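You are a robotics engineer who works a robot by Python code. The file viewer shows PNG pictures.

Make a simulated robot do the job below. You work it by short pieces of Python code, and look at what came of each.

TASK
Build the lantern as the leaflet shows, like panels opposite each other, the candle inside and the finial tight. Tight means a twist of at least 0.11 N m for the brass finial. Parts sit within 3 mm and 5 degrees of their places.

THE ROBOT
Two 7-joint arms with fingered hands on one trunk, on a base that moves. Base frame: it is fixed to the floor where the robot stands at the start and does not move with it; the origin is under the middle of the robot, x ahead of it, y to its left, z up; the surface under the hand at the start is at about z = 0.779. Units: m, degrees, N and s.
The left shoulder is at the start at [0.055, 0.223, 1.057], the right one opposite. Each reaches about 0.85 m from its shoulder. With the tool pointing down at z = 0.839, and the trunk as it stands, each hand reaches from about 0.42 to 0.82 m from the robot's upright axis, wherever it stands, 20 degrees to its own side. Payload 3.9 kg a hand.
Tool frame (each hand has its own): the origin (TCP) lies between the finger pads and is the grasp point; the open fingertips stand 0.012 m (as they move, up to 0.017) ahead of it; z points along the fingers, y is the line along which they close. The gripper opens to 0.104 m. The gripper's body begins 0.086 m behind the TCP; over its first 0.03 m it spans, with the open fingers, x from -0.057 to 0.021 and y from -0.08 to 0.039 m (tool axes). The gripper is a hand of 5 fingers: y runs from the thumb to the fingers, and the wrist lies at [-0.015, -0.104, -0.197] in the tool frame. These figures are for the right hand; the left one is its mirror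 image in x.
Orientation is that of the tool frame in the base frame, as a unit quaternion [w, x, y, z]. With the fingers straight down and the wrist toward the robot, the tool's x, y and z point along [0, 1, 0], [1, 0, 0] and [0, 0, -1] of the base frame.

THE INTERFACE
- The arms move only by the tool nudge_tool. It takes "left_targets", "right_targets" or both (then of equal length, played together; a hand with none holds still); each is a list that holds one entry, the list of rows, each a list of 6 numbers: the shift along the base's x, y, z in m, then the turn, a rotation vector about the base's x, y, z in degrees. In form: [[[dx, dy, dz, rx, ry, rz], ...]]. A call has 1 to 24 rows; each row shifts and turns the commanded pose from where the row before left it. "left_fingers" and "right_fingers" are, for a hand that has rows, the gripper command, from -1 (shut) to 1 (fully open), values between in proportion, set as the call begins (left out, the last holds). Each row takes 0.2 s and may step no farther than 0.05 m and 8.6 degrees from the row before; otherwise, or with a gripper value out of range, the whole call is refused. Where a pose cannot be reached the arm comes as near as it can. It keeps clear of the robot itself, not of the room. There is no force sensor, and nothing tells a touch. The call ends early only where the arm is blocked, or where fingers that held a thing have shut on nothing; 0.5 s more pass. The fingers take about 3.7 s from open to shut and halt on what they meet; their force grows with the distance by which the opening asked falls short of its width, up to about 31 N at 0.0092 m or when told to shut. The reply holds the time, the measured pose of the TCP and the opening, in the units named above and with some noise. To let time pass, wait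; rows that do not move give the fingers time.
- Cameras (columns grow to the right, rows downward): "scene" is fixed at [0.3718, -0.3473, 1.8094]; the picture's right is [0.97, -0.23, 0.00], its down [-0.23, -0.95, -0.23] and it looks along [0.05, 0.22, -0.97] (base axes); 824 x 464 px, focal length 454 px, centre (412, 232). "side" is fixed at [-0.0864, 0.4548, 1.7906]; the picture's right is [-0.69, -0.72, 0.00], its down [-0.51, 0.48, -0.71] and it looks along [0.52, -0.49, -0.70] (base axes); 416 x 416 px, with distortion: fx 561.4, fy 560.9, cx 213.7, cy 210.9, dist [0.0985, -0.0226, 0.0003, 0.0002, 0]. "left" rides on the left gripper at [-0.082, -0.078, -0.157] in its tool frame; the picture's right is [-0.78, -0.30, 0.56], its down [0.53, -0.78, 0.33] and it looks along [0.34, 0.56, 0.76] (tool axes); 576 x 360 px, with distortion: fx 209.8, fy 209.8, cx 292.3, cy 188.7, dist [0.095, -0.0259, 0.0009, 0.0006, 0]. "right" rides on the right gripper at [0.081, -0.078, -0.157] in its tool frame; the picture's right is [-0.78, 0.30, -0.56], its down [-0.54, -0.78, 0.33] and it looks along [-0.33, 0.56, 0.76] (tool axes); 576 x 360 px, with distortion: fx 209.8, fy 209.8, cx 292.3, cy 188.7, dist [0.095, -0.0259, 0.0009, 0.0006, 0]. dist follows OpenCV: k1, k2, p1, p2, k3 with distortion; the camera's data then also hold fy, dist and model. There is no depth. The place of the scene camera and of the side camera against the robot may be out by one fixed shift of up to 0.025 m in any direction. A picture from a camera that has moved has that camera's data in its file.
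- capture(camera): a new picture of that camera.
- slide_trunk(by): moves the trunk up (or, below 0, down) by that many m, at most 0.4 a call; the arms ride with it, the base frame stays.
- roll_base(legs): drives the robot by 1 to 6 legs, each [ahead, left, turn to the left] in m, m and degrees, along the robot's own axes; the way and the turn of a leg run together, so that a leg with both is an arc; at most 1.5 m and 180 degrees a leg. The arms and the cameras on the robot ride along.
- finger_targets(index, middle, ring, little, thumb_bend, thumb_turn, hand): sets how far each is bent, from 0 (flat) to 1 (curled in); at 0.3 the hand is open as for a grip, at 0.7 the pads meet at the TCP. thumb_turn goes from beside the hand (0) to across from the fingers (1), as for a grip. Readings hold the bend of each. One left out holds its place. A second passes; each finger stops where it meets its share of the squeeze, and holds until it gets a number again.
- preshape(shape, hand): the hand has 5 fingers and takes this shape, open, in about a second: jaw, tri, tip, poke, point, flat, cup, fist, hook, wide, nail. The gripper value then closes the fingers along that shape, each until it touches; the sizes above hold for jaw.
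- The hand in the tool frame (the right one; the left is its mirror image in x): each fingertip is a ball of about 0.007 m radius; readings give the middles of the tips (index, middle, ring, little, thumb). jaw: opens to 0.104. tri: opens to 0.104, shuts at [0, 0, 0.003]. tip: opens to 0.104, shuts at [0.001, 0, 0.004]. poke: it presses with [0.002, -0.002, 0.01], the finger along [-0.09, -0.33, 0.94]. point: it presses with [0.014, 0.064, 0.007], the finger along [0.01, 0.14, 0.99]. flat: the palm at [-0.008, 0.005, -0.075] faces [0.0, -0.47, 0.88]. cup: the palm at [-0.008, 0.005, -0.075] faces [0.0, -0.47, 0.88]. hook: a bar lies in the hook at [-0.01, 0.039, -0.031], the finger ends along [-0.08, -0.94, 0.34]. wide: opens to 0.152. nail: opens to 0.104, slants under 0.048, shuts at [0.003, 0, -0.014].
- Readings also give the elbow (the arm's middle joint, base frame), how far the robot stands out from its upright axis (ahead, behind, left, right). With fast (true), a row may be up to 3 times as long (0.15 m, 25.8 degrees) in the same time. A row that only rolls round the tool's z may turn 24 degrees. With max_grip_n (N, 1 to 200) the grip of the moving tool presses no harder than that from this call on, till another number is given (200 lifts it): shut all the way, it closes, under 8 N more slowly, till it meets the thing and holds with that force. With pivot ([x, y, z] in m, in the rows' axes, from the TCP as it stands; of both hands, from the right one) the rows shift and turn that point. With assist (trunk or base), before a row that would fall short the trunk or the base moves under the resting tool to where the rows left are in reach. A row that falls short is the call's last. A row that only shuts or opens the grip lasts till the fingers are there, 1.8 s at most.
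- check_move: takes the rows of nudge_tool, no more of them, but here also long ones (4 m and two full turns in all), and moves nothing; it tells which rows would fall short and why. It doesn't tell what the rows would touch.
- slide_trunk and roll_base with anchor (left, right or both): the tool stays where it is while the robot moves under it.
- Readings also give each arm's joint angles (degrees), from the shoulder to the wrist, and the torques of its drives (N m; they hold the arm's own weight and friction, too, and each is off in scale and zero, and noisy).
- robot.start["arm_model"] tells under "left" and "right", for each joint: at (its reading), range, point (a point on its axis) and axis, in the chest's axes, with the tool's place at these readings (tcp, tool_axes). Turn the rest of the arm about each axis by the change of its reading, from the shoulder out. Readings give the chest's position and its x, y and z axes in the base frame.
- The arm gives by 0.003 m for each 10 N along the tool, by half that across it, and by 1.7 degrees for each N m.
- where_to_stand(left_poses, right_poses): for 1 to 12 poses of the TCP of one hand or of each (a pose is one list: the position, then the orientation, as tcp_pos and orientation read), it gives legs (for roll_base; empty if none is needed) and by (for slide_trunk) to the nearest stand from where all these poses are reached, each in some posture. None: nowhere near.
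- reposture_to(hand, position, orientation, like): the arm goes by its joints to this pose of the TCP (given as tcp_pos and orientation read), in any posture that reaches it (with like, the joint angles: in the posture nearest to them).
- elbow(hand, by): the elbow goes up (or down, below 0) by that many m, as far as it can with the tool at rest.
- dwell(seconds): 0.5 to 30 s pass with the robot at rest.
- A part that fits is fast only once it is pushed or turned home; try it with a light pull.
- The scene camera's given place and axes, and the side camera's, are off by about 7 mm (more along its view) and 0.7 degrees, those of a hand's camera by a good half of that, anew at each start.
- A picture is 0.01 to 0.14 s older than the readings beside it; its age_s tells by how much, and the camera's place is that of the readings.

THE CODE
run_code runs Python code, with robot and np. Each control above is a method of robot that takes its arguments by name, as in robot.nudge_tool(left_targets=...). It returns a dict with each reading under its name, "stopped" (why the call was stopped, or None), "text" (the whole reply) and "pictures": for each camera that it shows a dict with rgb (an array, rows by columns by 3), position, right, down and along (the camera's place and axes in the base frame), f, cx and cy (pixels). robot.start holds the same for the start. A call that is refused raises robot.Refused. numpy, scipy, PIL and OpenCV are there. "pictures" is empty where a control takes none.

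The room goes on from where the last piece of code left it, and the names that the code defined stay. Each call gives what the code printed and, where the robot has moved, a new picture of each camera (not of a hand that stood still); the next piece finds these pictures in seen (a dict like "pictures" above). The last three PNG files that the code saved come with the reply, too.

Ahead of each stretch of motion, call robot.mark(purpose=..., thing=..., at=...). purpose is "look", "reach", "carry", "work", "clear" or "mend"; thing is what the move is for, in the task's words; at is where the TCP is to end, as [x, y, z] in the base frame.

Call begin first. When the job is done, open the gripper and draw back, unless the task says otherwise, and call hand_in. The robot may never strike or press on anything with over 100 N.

Request:
begin()

```text
The code runs in /workdir/runs/start0.
time_s: 0.0
left_tcp_pos: [0.6134, 0.0868, 1.1331]
left_orientation: [0.001, 0.707, 0.707, 0.0]
left_finger_gap: 0.1036
left_shape: jaw
left_bend: [0.3, 0.3, 0.3, 0.3, 0.3, 0.97]
left_fingertips: [[-0.0059, 0.0577, 0.0033], [0.011, 0.0592, 0.0036], [0.0277, 0.0603, -0.0005], [0.0431, 0.0567, -0.019], [-0.0003, -0.0601, 0.002]]
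left_joint angles: [102.6, 5.4, -33.3, 68.9, 33.7, -115.2, 31.9]
left_joint torques: [19.22, -1.05, 3.26, 0.63, -0.9, 0.24, -0.18]
left_elbow: [0.3798, 0.2434, 1.093]
right_tcp_pos: [0.3592, -0.3536, 1.1025]
right_orientation: [-0.001, 0.707, 0.707, 0.0]
right_finger_gap: 0.1035
right_shape: jaw
right_bend: [0.3, 0.3, 0.3, 0.3, 0.3, 0.97]
right_fingertips: [[0.0063, 0.0582, 0.0028], [-0.0109, 0.0591, 0.0043], [-0.0272, 0.0586, -0.0002], [-0.0427, 0.0573, -0.0187], [0.0, -0.0587, 0.0013]]
right_joint angles: [7.0, 101.1, 49.3, 120.9, -77.6, 93.8, -141.0]
right_joint torques: [4.0, 12.16, 6.13, -2.77, -0.61, -0.64, 0.09]
right_elbow: [0.0709, -0.5416, 1.1336]
trunk travel left (down, up): [-0.18, 0.211]
robot x, y, heading: [0.0014, -0.0008, -0.0]
stands out: [0.69, 0.422, 0.315, 0.616]
chest position: [0.0167, -0.0018, 1.0628]
chest axes: [[0.9871, 0.0003, -0.1601], [0.0, 1.0, 0.0017], [0.1601, -0.0016, 0.9871]]
at 0 s; pictures: scene, right, left, side
```

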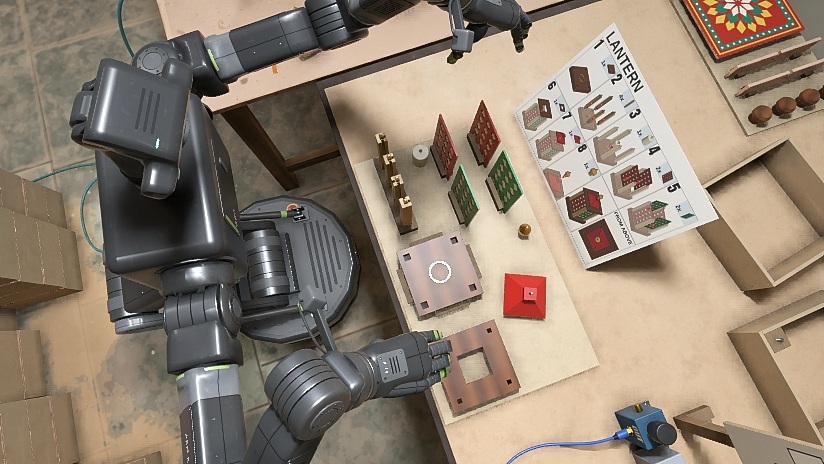

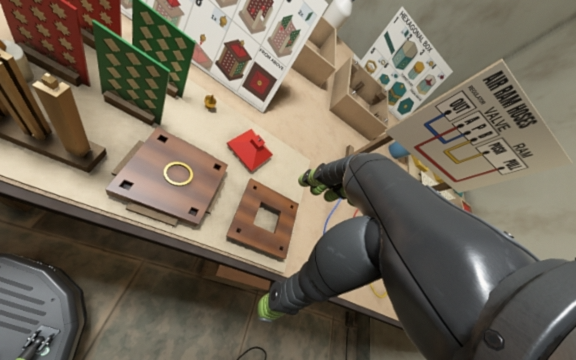

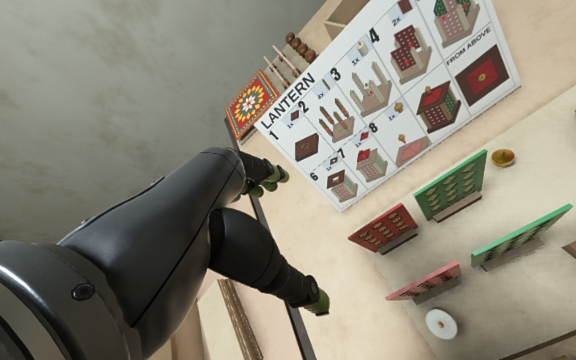

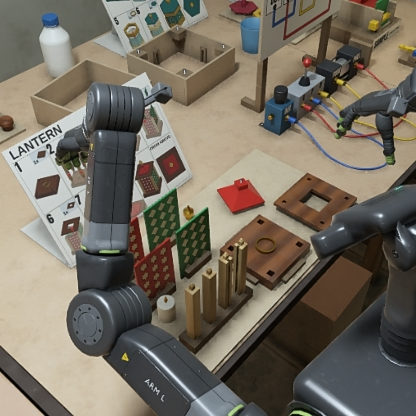

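```python
import numpy as np, cv2
from PIL import Image
print(robot.start.keys())
P=robot.start['pictures']
for k,v in P.items():
    print(k,{a:(b if a!='rgb' else b.shape) for a,b in v.items()})
print(robot.start['arm_model'])
def crop(pic,box,s,name):
    im=Image.fromarray(pic['rgb'] if isinstance(pic,dict) else pic).crop(box)
    im=im.resize((int(im.width*s),int(im.height*s)),Image.LANCZOS); im.save(name)
crop(P['scene'],(500,10,730,280),5,'a.png')
crop(P['left'],(240,0,530,220),5,'b.png')
crop(P['scene'],(350,80,610,430),4,'c.png')
```

```text
dict_keys(['stopped', 'text', 'time_s', 'left_tcp_pos', 'left_orientation', 'left_finger_gap', 'left_shape', 'left_bend', 'left_fingertips', 'left_joint angles', 'left_joint torques', 'left_elbow', 'right_tcp_pos', 'right_orientation', 'right_finger_gap', 'right_shape', 'right_bend', 'right_fingertips', 'right_joint angles', 'right_joint torques', 'right_elbow', 'trunk travel left (down, up)', 'robot x, y, heading', 'stands out', 'chest position', 'chest axes', 'pictures', 'arm_model'])
scene {'position': array([ 0.3718, -0.3473,  1.8094]), 'right': array([ 0.9722, -0.2342,  0.    ]), 'down': array([-0.2281, -0.9468, -0.2271]), 'along': array([ 0.0532,  0.2208, -0.9739]), 'f': 454.5, 'cx': 412.0, 'cy': 232.0, 'age_s': 0.121, 'rgb': (464, 824, 3)}
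right {'position': array([ 0.2814, -0.2732,  1.2599]), 'right': array([ 0.298 , -0.7755,  0.5565]), 'down': array([-0.7767, -0.536 , -0.3309]), 'along': array([ 0.5549, -0.3337, -0.7621]), 'f': 209.8, 'cx': 292.3, 'cy': 188.7, 'fy': 209.8, 'dist': array([ 0.095 , -0.0259,  0.0009,  0.0006,  0.    ]), 'model': 'radial', 'age_s': 0.115, 'rgb': (360, 576, 3)}
left {'position': array([0.5364, 0.0059, 1.2903]), 'right': array([-0.2964, -0.7756, -0.5573]), 'down': array([-0.7775,  0.5349, -0.3309]), 'along': array([ 0.5547,  0.3352, -0.7615]), 'f': 209.8, 'cx': 292.3, 'cy': 188.7, 'fy': 209.8, 'dist': array([ 0.095 , -0.0259,  0.0009,  0.0006,  0.    ]), 'model': 'radial', 'age_s': 0.137, 'rgb': (360, 576, 3)}
side {'position': array([-0.0864,  0.4548,  1.7906]), 'right': array([-0.6887, -0.725 ,  0.    ]), 'down': array([-0.5097,  0.4842, -0.7112]), 'along': array([ 0.5156, -0.4898, -0.703 ]), 'f': 561.4, 'cx': 213.7, 'cy': 210.9, 'fy': 560.9, 'dist': array([ 0.0985, -0.0226,  0.0003,  0.0002,  0.    ]), 'model': 'radial', 'age_s': 0.137, 'rgb': (416, 416, 3)}
{'left': {'at': [102.62, 5.39, -33.33, 68.94, 33.7, -115.24, 31.87], 'range': [[-66.0, 170.0], [-23.0, 147.0], [-147.0, 147.0], [2.0, 144.0], [-164.0, 164.0], [-115.0, 115.0], [-172.0, 172.0]], 'point': [[0.0384, 0.1553, 0.0002], [0.0384, 0.2248, 0.0001], [0.1338, 0.234, 0.0216], [0.3539, 0.2447, 0.0883], [0.3947, 0.2044, 0.1688], [0.4408, 0.1066, 0.3437], [0.4805, 0.1065, 0.3056]], 'axis': [[-0.0003, -1.0, 0.0016], [-0.2199, 0.0017, 0.9755], [-0.9712, -0.094, -0.2188], [0.1972, -0.8327, -0.5174], [-0.2244, 0.4754, -0.8507], [-0.3655, -0.8503, -0.3788], [-0.7215, 0.0016, 0.6924]], 'slides': [False, False, False, False, False, False, False], 'tcp': [0.5754, 0.0912, 0.1657], 'tool_axes': [[-0.0002, 1.0, -0.0026], [0.9872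, 0.0006, 0.1595], [0.1595, -0.0025, -0.9872]]}, 'right': {'at': [7.02, 101.12, 49.34, 120.89, -77.63, 93.82, -140.96], 'range': [[-66.0, 170.0], [-23.0, 147.0], [-147.0, 147.0], [2.0, 144.0], [-164.0, 164.0], [-115.0, 115.0], [-172.0, 172.0]], 'point': [[0.0383, -0.1518, 0.0007], [0.0383, -0.2213, 0.0008], [0.0359, -0.3177, 0.0198], [0.0415, -0.5397, 0.0804], [0.094, -0.494, 0.1506], [0.1944, -0.3644, 0.2747], [0.2341, -0.3645, 0.2366]], 'axis': [[-0.0003, -1.0, 0.0016], [-0.9923, 0.0001, -0.1237], [-0.0241, -0.9809, 0.193], [-0.8318, 0.1268, 0.5404], [0.4883, 0.6302, 0.6037], [-0.436, 0.7754, -0.4567], [0.7217, -0.0019, -0.6922]], 'slides': [False, False, False, False, False, False, False], 'tcp': [0.329, -0.3499, 0.0967], 'tool_axes': [[-0.0001, 1.0, -0.0028], [0.9871, 0.0006, 0.1599], [0.1599, -0.0028, -0.9871]]}}
at 0 s; pictures: a.png, b.png, c.png
```

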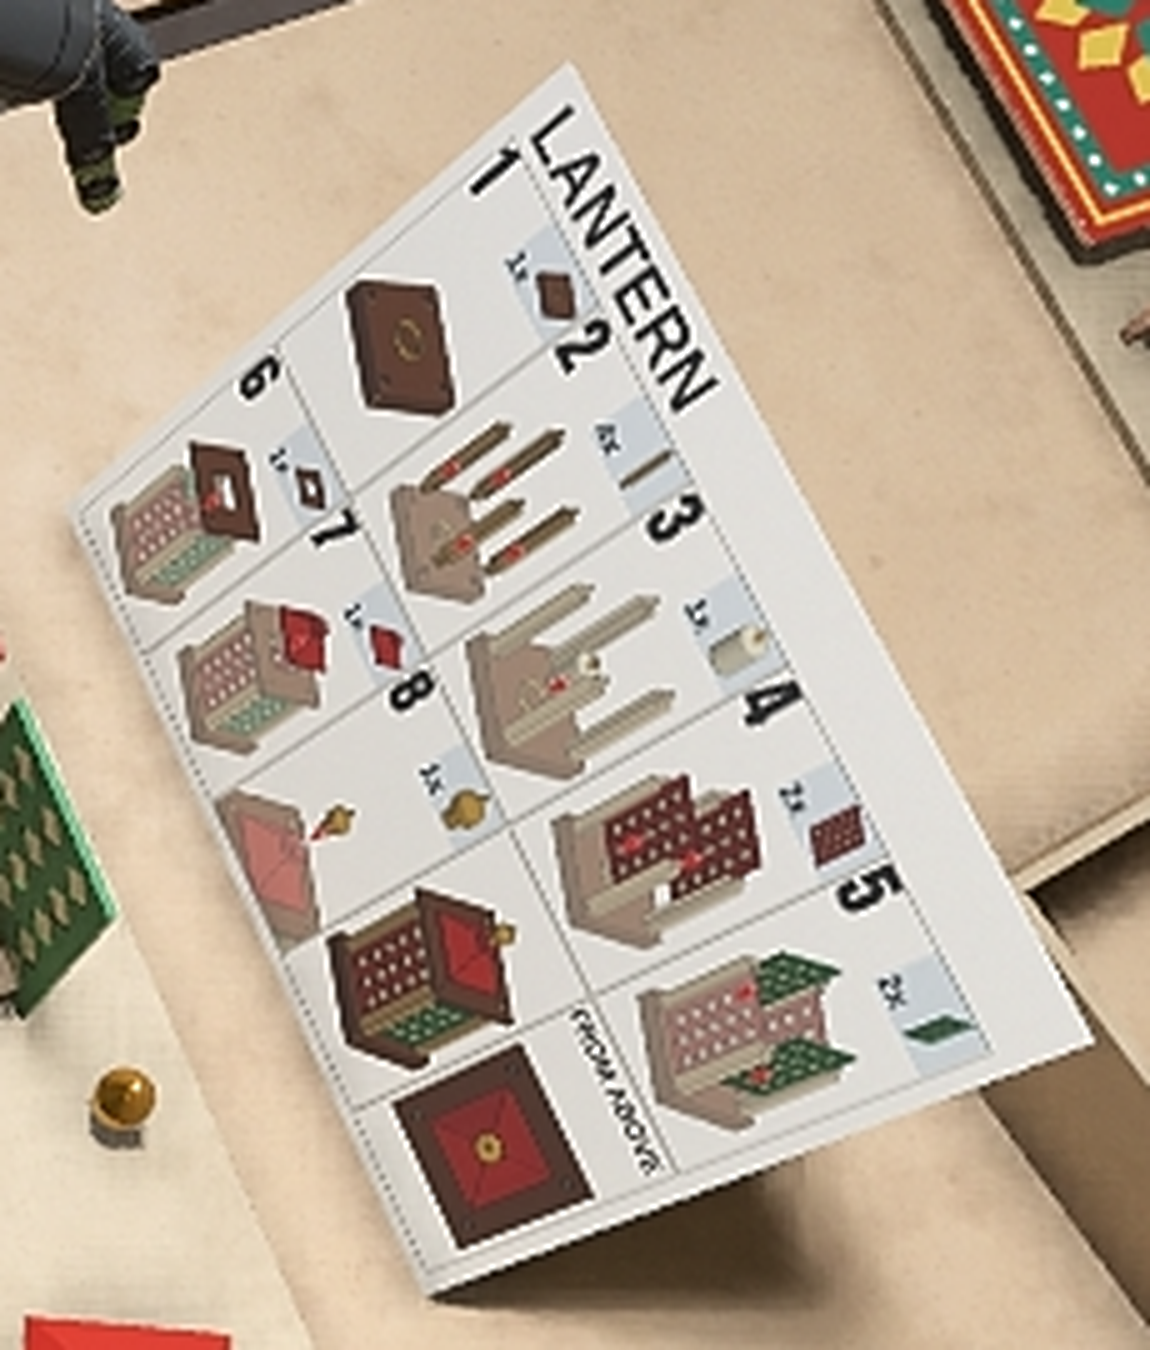

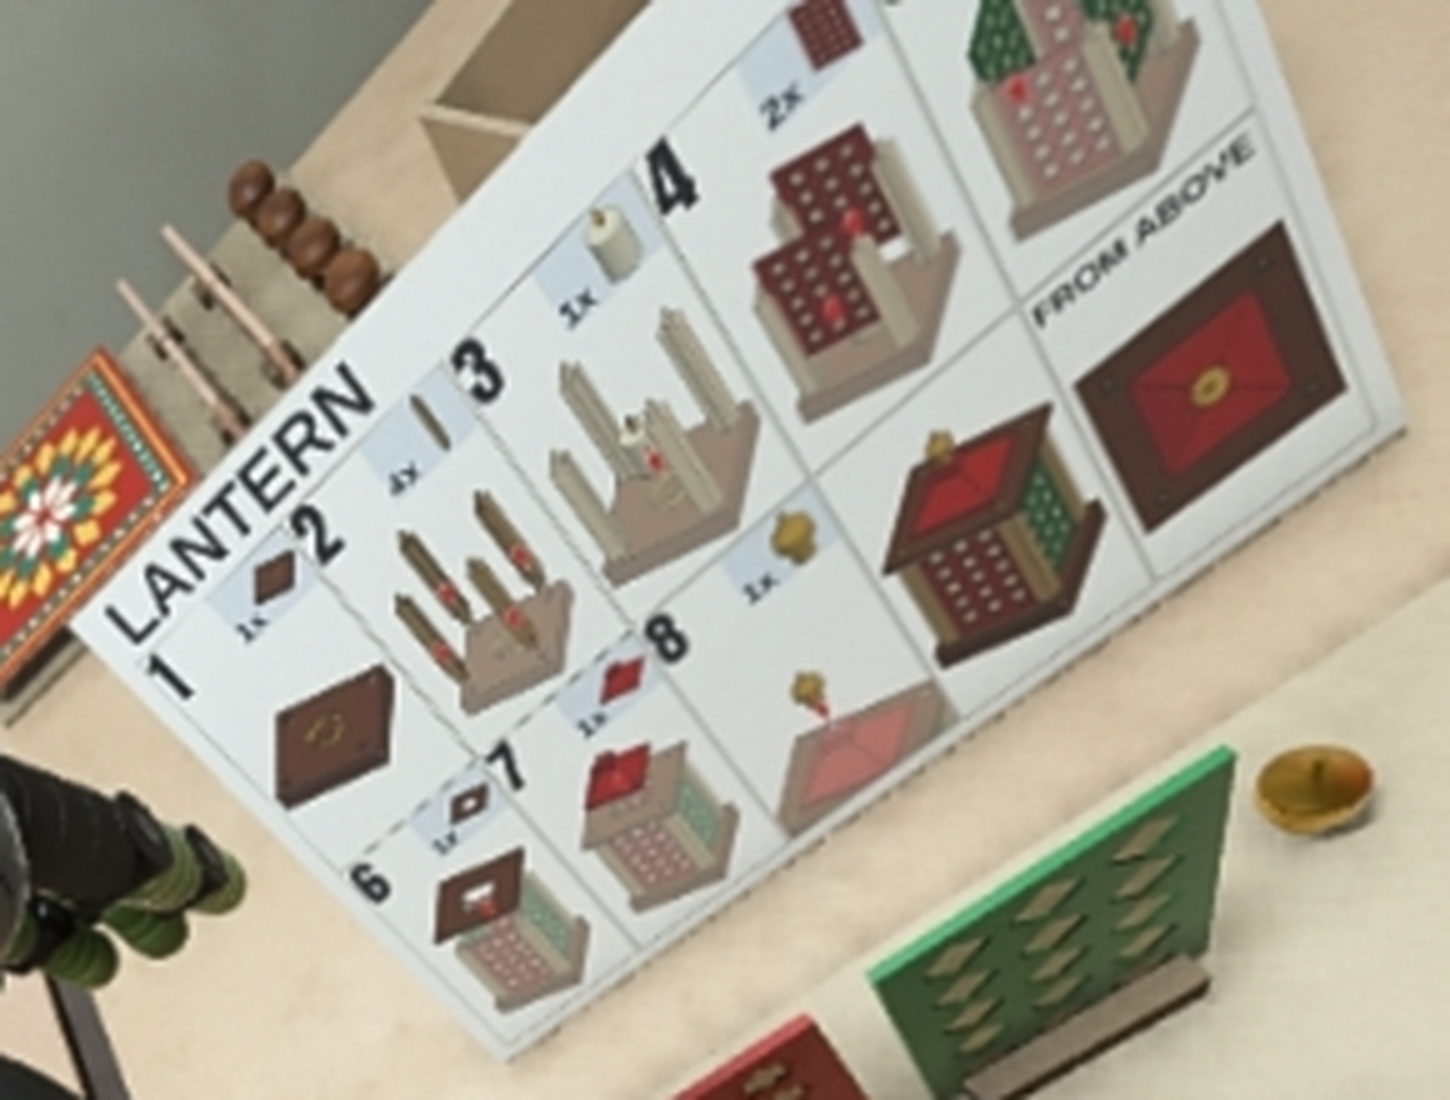

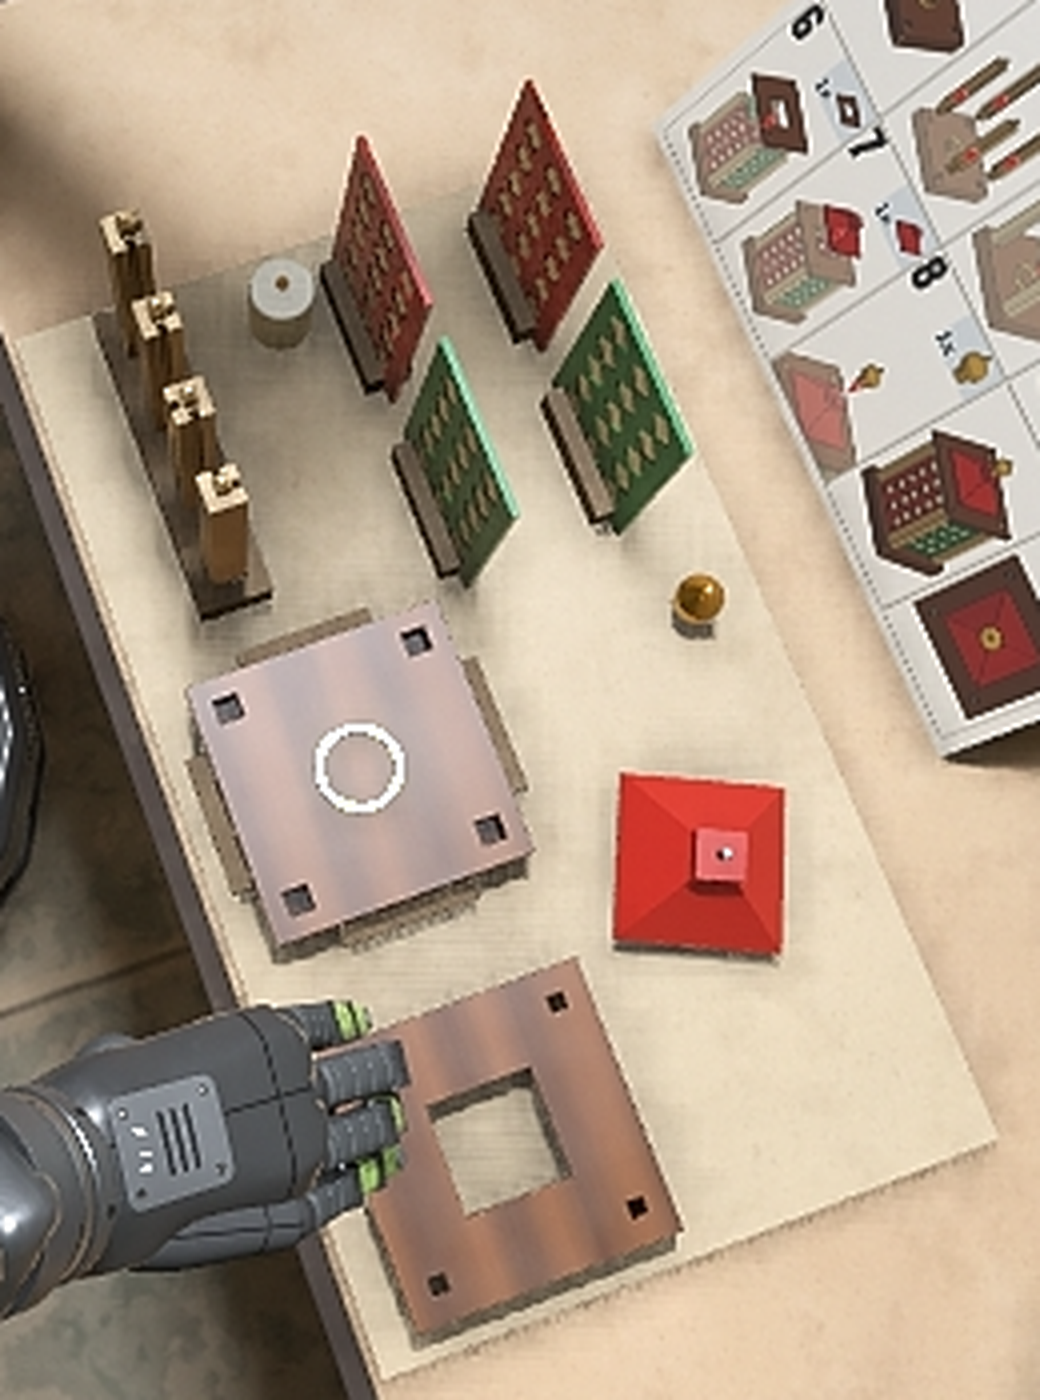

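```python
def avg(cam,n=8):
    ps=[robot.capture(camera=cam)['pictures'][cam] for _ in range(n)]
    p=dict(ps[-1]); p['rgb']=np.clip(np.mean([q['rgb'].astype(float) for q in ps],0)+.5,0,255).astype(np.uint8)
    for k in ['position','right','down','along']:
        p[k]=np.mean([q[k] for q in ps],0)
    return p
S0={c:avg(c) for c in ['scene','side','left','right']}
crop(S0['side'],(120,160,370,370),6,'a.png')
crop(S0['right'],(0,0,320,280),5,'b.png')
crop(S0['scene'],(360,120,450,245),12,'c.png')
r=robot.capture(camera='scene'); print(r['text'])
```

```text
taken
at 0 s; pictures: a.png, b.png, c.png
```

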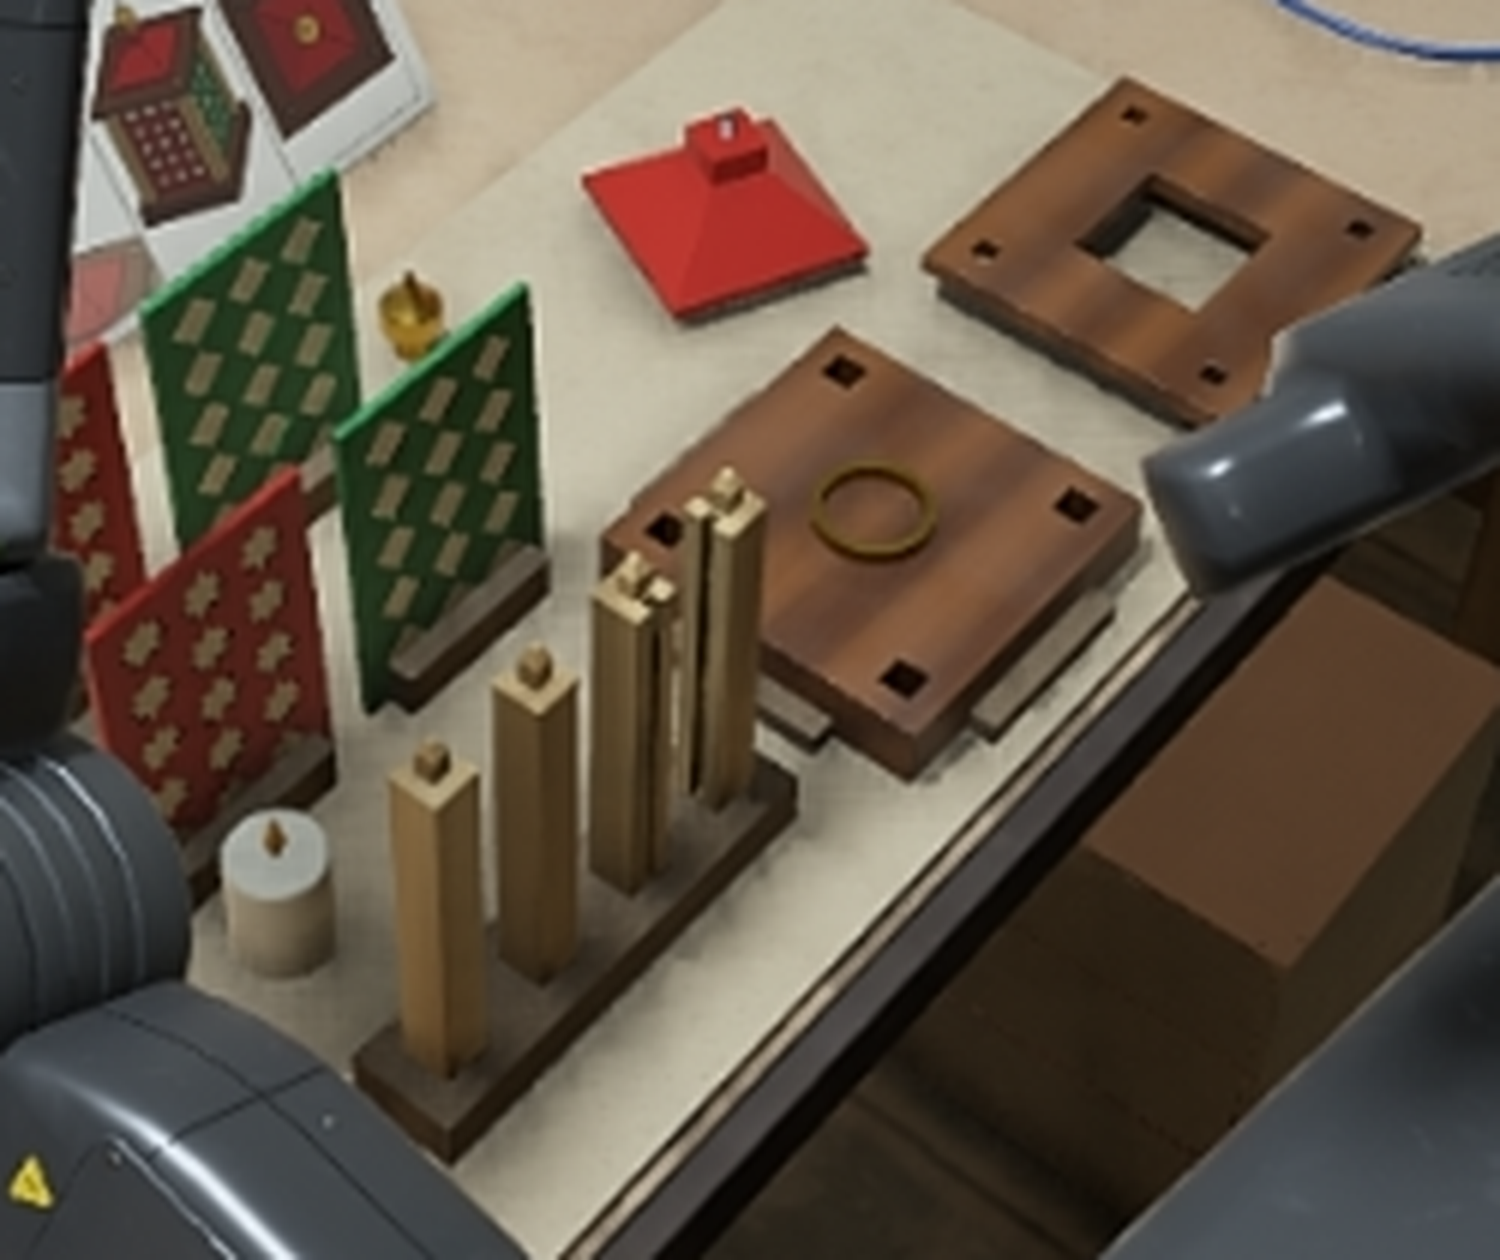

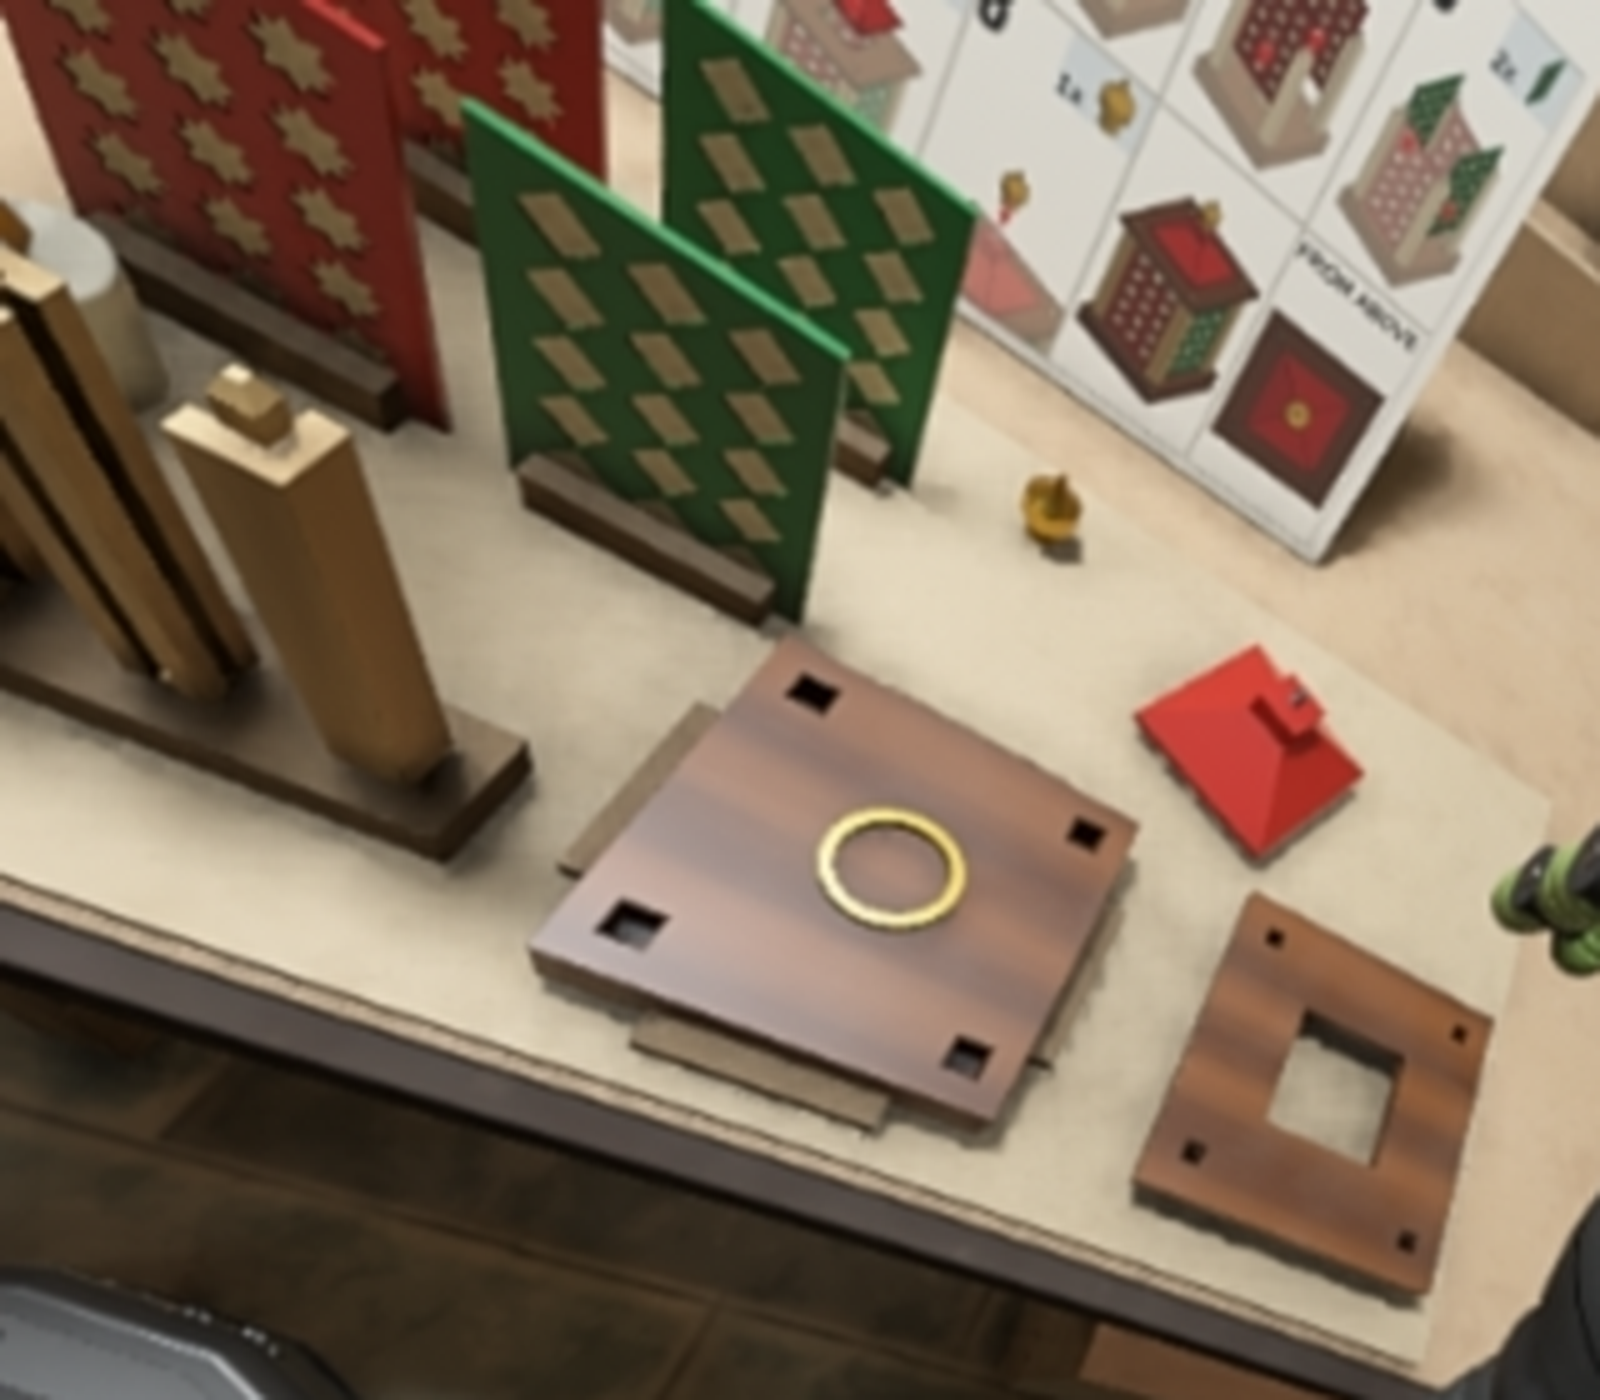

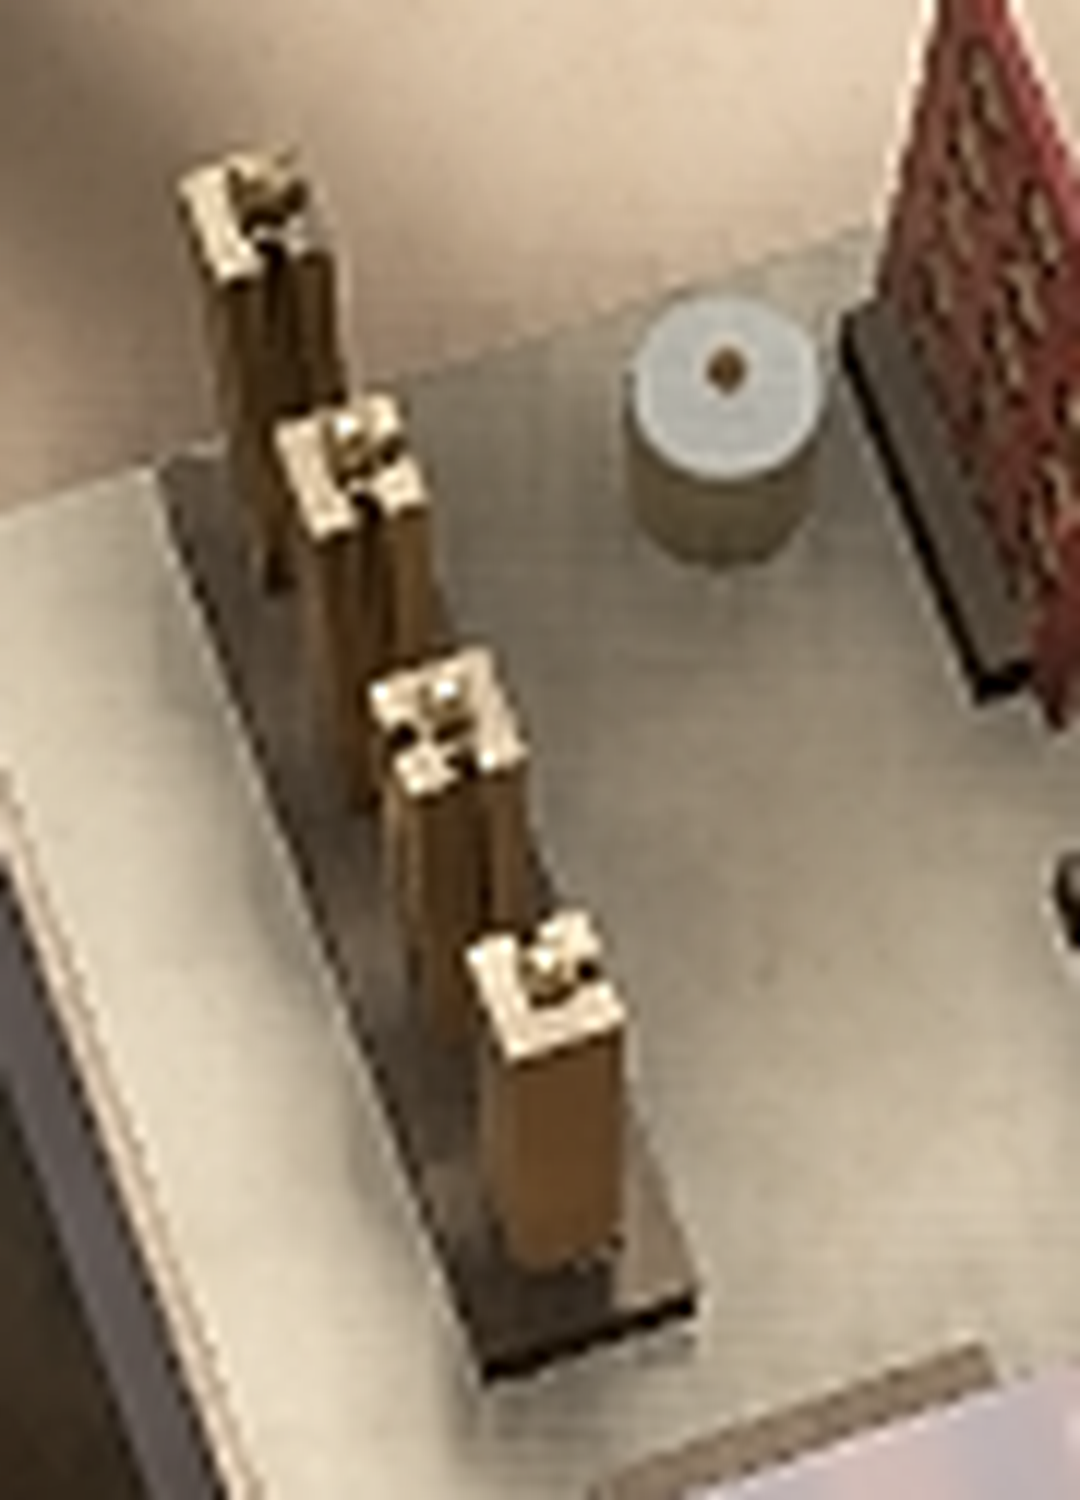

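```python
from scipy.spatial.transform import Rotation as Rot
from scipy.optimize import least_squares
from PIL import ImageDraw
np.set_printoptions(precision=4,suppress=True,linewidth=170)
def camR(p):
    M=np.array([p['right'],p['down'],p['along']]).T
    U,_,Vt=np.linalg.svd(M); return U@Vt
def proj(p,X,R=None,t=None):
    R=camR(p) if R is None else R; t=p['position'] if t is None else t
    Xc=(np.atleast_2d(X)-t)@R
    x=Xc[:,0]/Xc[:,2]; y=Xc[:,1]/Xc[:,2]
    if 'dist' in p:
        k1,k2,p1,p2,k3=p['dist']; r2=x*x+y*y; d=1+k1*r2+k2*r2*r2
        x,y=x*d+2*p1*x*y+p2*(r2+2*x*x), y*d+p1*(r2+2*y*y)+2*p2*x*y
    return np.c_[p['f']*x+p['cx'],p.get('fy',p['f'])*y+p['cy']]
def ray(p,uv):
    K=np.array([[p['f'],0,p['cx']],[0,p.get('fy',p['f']),p['cy']],[0,0,1]])
    d=np.array(p.get('dist',np.zeros(5)),float)
    xy=cv2.undistortPointsIter(np.array(uv,float).reshape(1,1,2),K,d,None,None,(3,100,1e-9)).ravel()
    v=camR(p)@np.r_[xy,1]; return v/np.linalg.norm(v)
def onz(p,uv,z):
    v=ray(p,uv); return p['position']+v*(z-p['position'][2])/v[2]
def tri(obs):
    A=np.zeros((3,3));b=np.zeros(3)
    for p,uv in obs:
        v=ray(p,uv);M=np.eye(3)-np.outer(v,v);A+=M;b+=M@p['position']
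    X=np.linalg.solve(A,b); return X,[ (proj(p,X)[0]-uv).round(1) for p,uv in obs]
sc=lambda x,y:(350+x/4,80+y/4)
sc2=lambda x,y:(360+x/12,120+y/12)
sd=lambda x,y:(120+x/6,160+y/6)
rt=lambda x,y:(x/5,y/5)
lf=lambda x,y:(240+x/5,y/5)
crop(S0['left'],(330,130,576,360),6,'a.png')
OBS={
'h_mp':dict(scene=sc(228,708),side=sd(904,678),right=rt(633,924)),
'h_pp':dict(scene=sc(416,641),side=sd(665,529),right=rt(813,693)),
'h_pm':dict(scene=sc(490,828),side=sd(843,371),right=rt(1085,833)),
'h_mm':dict(scene=sc(298,899),side=sd(1076,505),right=rt(967,1058)),
'ring':dict(scene=sc(360,768),side=sd(874,509),right=rt(892,867)),
'f_pp':dict(scene=sc(557,1001),side=sd(985,249),right=rt(1274,938)),
'f_pm':dict(scene=sc(638,1207),side=sd(1133,115),right=rt(1459,1033)),
'f_mm':dict(scene=sc(438,1283),side=sd(1360,228),right=rt(1407,1241)),
'f_mp':dict(side=sd(1214,374),right=rt(1193,1152)),
'p1':dict(scene=sc2(543,966),side=sd(727,472),right=rt(236,373)),
'p2':dict(scene=sc2(446,692),side=sd(633,556)),
'p3':dict(scene=sc2(350,428),side=sd(537,648)),
'p4':dict(scene=sc2(260,175),side=sd(432,742)),
'r_a':dict(scene=sc(621,773),side=sd(677,314),right=rt(1134,716)),
'r_b':dict(scene=sc(785,789),side=sd(583,179),right=rt(1257,646)),
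'r_c':dict(scene=sc(781,953),right=rt(1363,772)),
'r_d':dict(scene=sc(613,939),side=sd(868,250),right=rt(1258,856)),
'g1a':dict(scene=sc(443,340),side=sd(336,433),right=rt(466,102)),
'g1b':dict(scene=sc(517,516),side=sd(524,285),right=rt(848,355)),
'g2a':dict(scene=sc(617,281),side=sd(143,308),left=lf(872,975)),
'g2b':dict(scene=sc(692,452),side=sd(332,172),right=rt(975,212),left=lf(1232,748)),
'fin':dict(side=sd(409,270),right=rt(1061,474),left=lf(1320,760)),
}
for k,o in OBS.items():
    print(k,*tri([(S0[c],np.array(uv)) for c,uv in o.items()]))
```

```text
h_mp [ 0.4024 -0.1766  0.8228] [array([0.4, 0.2]), array([-2.1, -1.7]), array([-2.4,  3.3])]
h_pp [ 0.5126 -0.1646  0.8247] [array([0.5, 0.1]), array([-1.2, -1.8]), array([-2.1,  2.2])]
h_pm [ 0.5236 -0.2743  0.8263] [array([-0.1,  0.3]), array([-1.6, -1.8]), array([-1.5,  2. ])]
h_mm [ 0.414  -0.2869  0.8234] [array([0. , 0.4]), array([-2.1, -1.4]), array([-1.5,  2.6])]
ring [ 0.4634 -0.226   0.8291] [array([-0. ,  0.1]), array([-2. , -1.8]), array([-1.5,  2.8])]
f_pp [ 0.5336 -0.3709  0.8226] [array([-0.5,  0.5]), array([-1.8, -1.5]), array([-1. ,  1.6])]
f_pm [ 0.5461 -0.4812  0.8218] [array([-0.6,  0.6]), array([-1.7, -1.5]), array([-0.9,  1.5])]
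f_mm [ 0.4361 -0.4939  0.8202] [array([-0.4,  0.9]), array([-2.3, -1.2]), array([-0.9,  2. ])]
f_mp [ 0.4247 -0.3851  0.8179] [array([-2.1, -1.2]), array([-0.7,  2.7])]
p1 [ 0.4196 -0.0961  0.9824] [array([ 0.2, -0.6]), array([-1.4, -2.1]), array([-2.8,  5.1])]
p2 [ 0.413  -0.0485  0.9784] [array([-0.7,  0.7]), array([-0.9, -0.3])]
p3 [ 0.4077 -0.0006  0.9776] [array([-0.9,  0.9]), array([-1.2, -0.5])]
p4 [0.4034 0.0469 0.9765] [array([-0.8,  0.8]), array([-1.1, -0.5])]
r_a [ 0.6039 -0.2615  0.8097] [array([-0.3,  0.8]), array([-1.5, -1.9]), array([-1.5,  1.4])]
r_b [ 0.6894 -0.291   0.8103] [array([-0.2,  0.6]), array([-1. , -1.8]), array([-1.4,  1.1])]
r_c [ 0.6585 -0.3738  0.8211] [array([ 0. , -0.2]), array([0.1, 0.1])]
r_d [ 0.5749 -0.3465  0.8104] [array([-0.1,  0.3]), array([-1.4, -1.8]), array([-1.4,  1.6])]
g1a [ 0.5489 -0.0386  0.943 ] [array([ 0.5, -0.1]), array([-0.8, -2. ]), array([-3. ,  2.5])]
g1b [ 0.5597 -0.1365  0.9421] [array([0. , 0.1]), array([-1.1, -2.2]), array([-2.2,  2.6])]
g2a [ 0.6473 -0.0262  0.9374] [array([ 1.4, -0.3]), array([-2.7, -0.5]), array([5.7, 2.8])]
g2b [ 0.6577 -0.1247  0.9393] [array([ 1.6, -0.1]), array([-2.6, -1.9]), array([-1.5,  1.6]), array([5.9, 2.5])]
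fin [ 0.6809 -0.1773  0.8345] [array([-3.1, -1.1]), array([-0.4,  1.3]), array([4.8, 0.4])]
at 0 s; pictures: a.png
```

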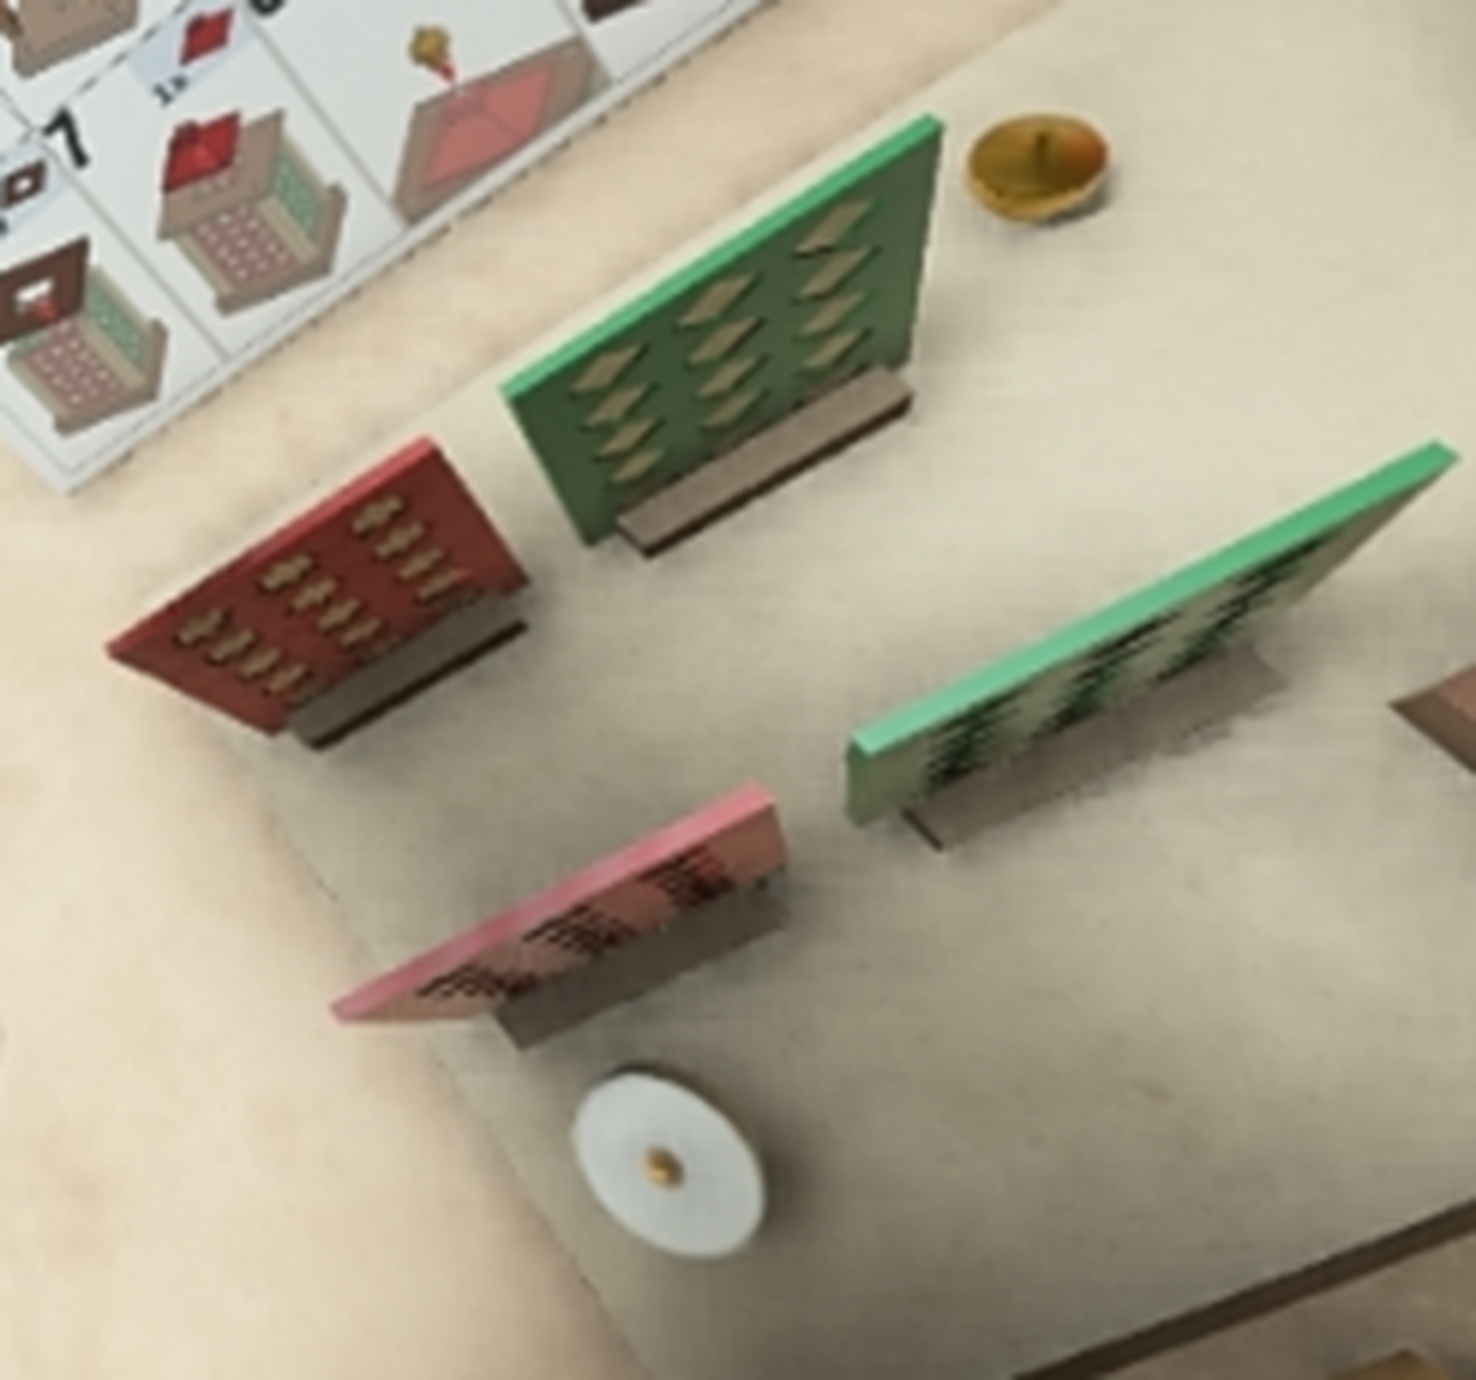

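```python
def q2R(q): return Rot.from_quat([q[1],q[2],q[3],q[0]]).as_matrix()
def R2q(R):
    x,y,z,w=Rot.from_matrix(R).as_quat(); return [w,x,y,z]
st=robot.start
def tips(r,h): return np.array(r[h+'_tcp_pos'])+np.array(r[h+'_fingertips'])@q2R(r[h+'_orientation']).T
def view(p,box,s,pts=None,lines=None,name=None,grid=0,gain=1.0,circ=None):
    a=p['rgb']
    if gain!=1: a=(255*(a/255.)**(1/gain)).astype(np.uint8)
    im=Image.fromarray(a).crop(box); im=im.resize((int(im.width*s),int(im.height*s)),Image.BICUBIC)
    d=ImageDraw.Draw(im); o=np.array(box[:2])
    if grid:
        for x in range(int(np.ceil(box[0]/grid)*grid),box[2],grid):
            d.line([((x-o[0])*s,0),((x-o[0])*s,8)],fill=(255,255,0)); d.text(((x-o[0])*s+2,8),str(x),fill=(255,255,0))
        for y in range(int(np.ceil(box[1]/grid)*grid),box[3],grid):
            d.line([(0,(y-o[1])*s),(8,(y-o[1])*s)],fill=(255,255,0)); d.text((10,(y-o[1])*s-4),str(y),fill=(255,255,0))
    if pts is not None:
        for u in (proj(p,pts)-o)*s:
            d.line([(u[0]-4,u[1]),(u[0]+4,u[1])],fill=(255,0,255)); d.line([(u[0],u[1]-4),(u[0],u[1]+4)],fill=(255,0,255))
    if circ is not None:
        for c,rad in circ:
            v=c-p['position']; v/=np.linalg.norm(v); e1=np.cross(v,[.3,.2,1]); e1/=np.linalg.norm(e1); e2=np.cross(v,e1)
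            t=np.linspace(0,2*np.pi,40); U=(proj(p,c+rad*(np.outer(np.cos(t),e1)+np.outer(np.sin(t),e2)))-o)*s
            d.line([tuple(u) for u in U],fill=(255,0,255))
    if lines is not None:
        for a,b in lines:
            X=np.linspace(a,b,8)
            if ((X-p['position'])@p['along']).min()<0.02: continue
            U=(proj(p,X)-o)*s; d.line([tuple(u) for u in U],fill=(0,255,255))
    if name: im.save(name)
    return im
def montage(ims,name,cols=None):
    cols=cols or len(ims); rows=[ims[i:i+cols] for i in range(0,len(ims),cols)]
    W=max(sum(i.width for i in r) for r in rows);H=sum(max(i.height for i in r) for r in rows)
    M=Image.new('RGB',(W,H));y=0
    for r in rows:
        x=0
        for i in r: M.paste(i,(x,y)); x+=i.width
        y+=max(i.height for i in r)
    M.save(name)
TL,TR=tips(st,'left'),tips(st,'right')
cc=lambda T:[(t,.007) for t in T]
montage([view(S0['scene'],(430,0,550,80),7,circ=cc(TL),grid=10),view(S0['scene'],(390,315,470,395),7,circ=cc(TR),grid=10),
 view(S0['side'],(316,100,416,180),7,circ=cc(TR),grid=10),view(S0['side'],(35,120,135,200),7,circ=cc(TL),grid=10)],'a.png',2)
montage([view(S0['right'],(240,140,360,340),6,circ=cc(TR),grid=10),view(S0['left'],(225,140,345,340),6,circ=cc(TL),grid=10)],'b.png')
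r=robot.capture(camera='right'); print(r.keys())
print(np.std([robot.capture(camera='right')['pictures']['right']['position'] for _ in range(6)],0))
```

```text
dict_keys(['stopped', 'text', 'taken', 'pictures'])
[0. 0. 0.]
at 0 s; pictures: a.png, b.png
```

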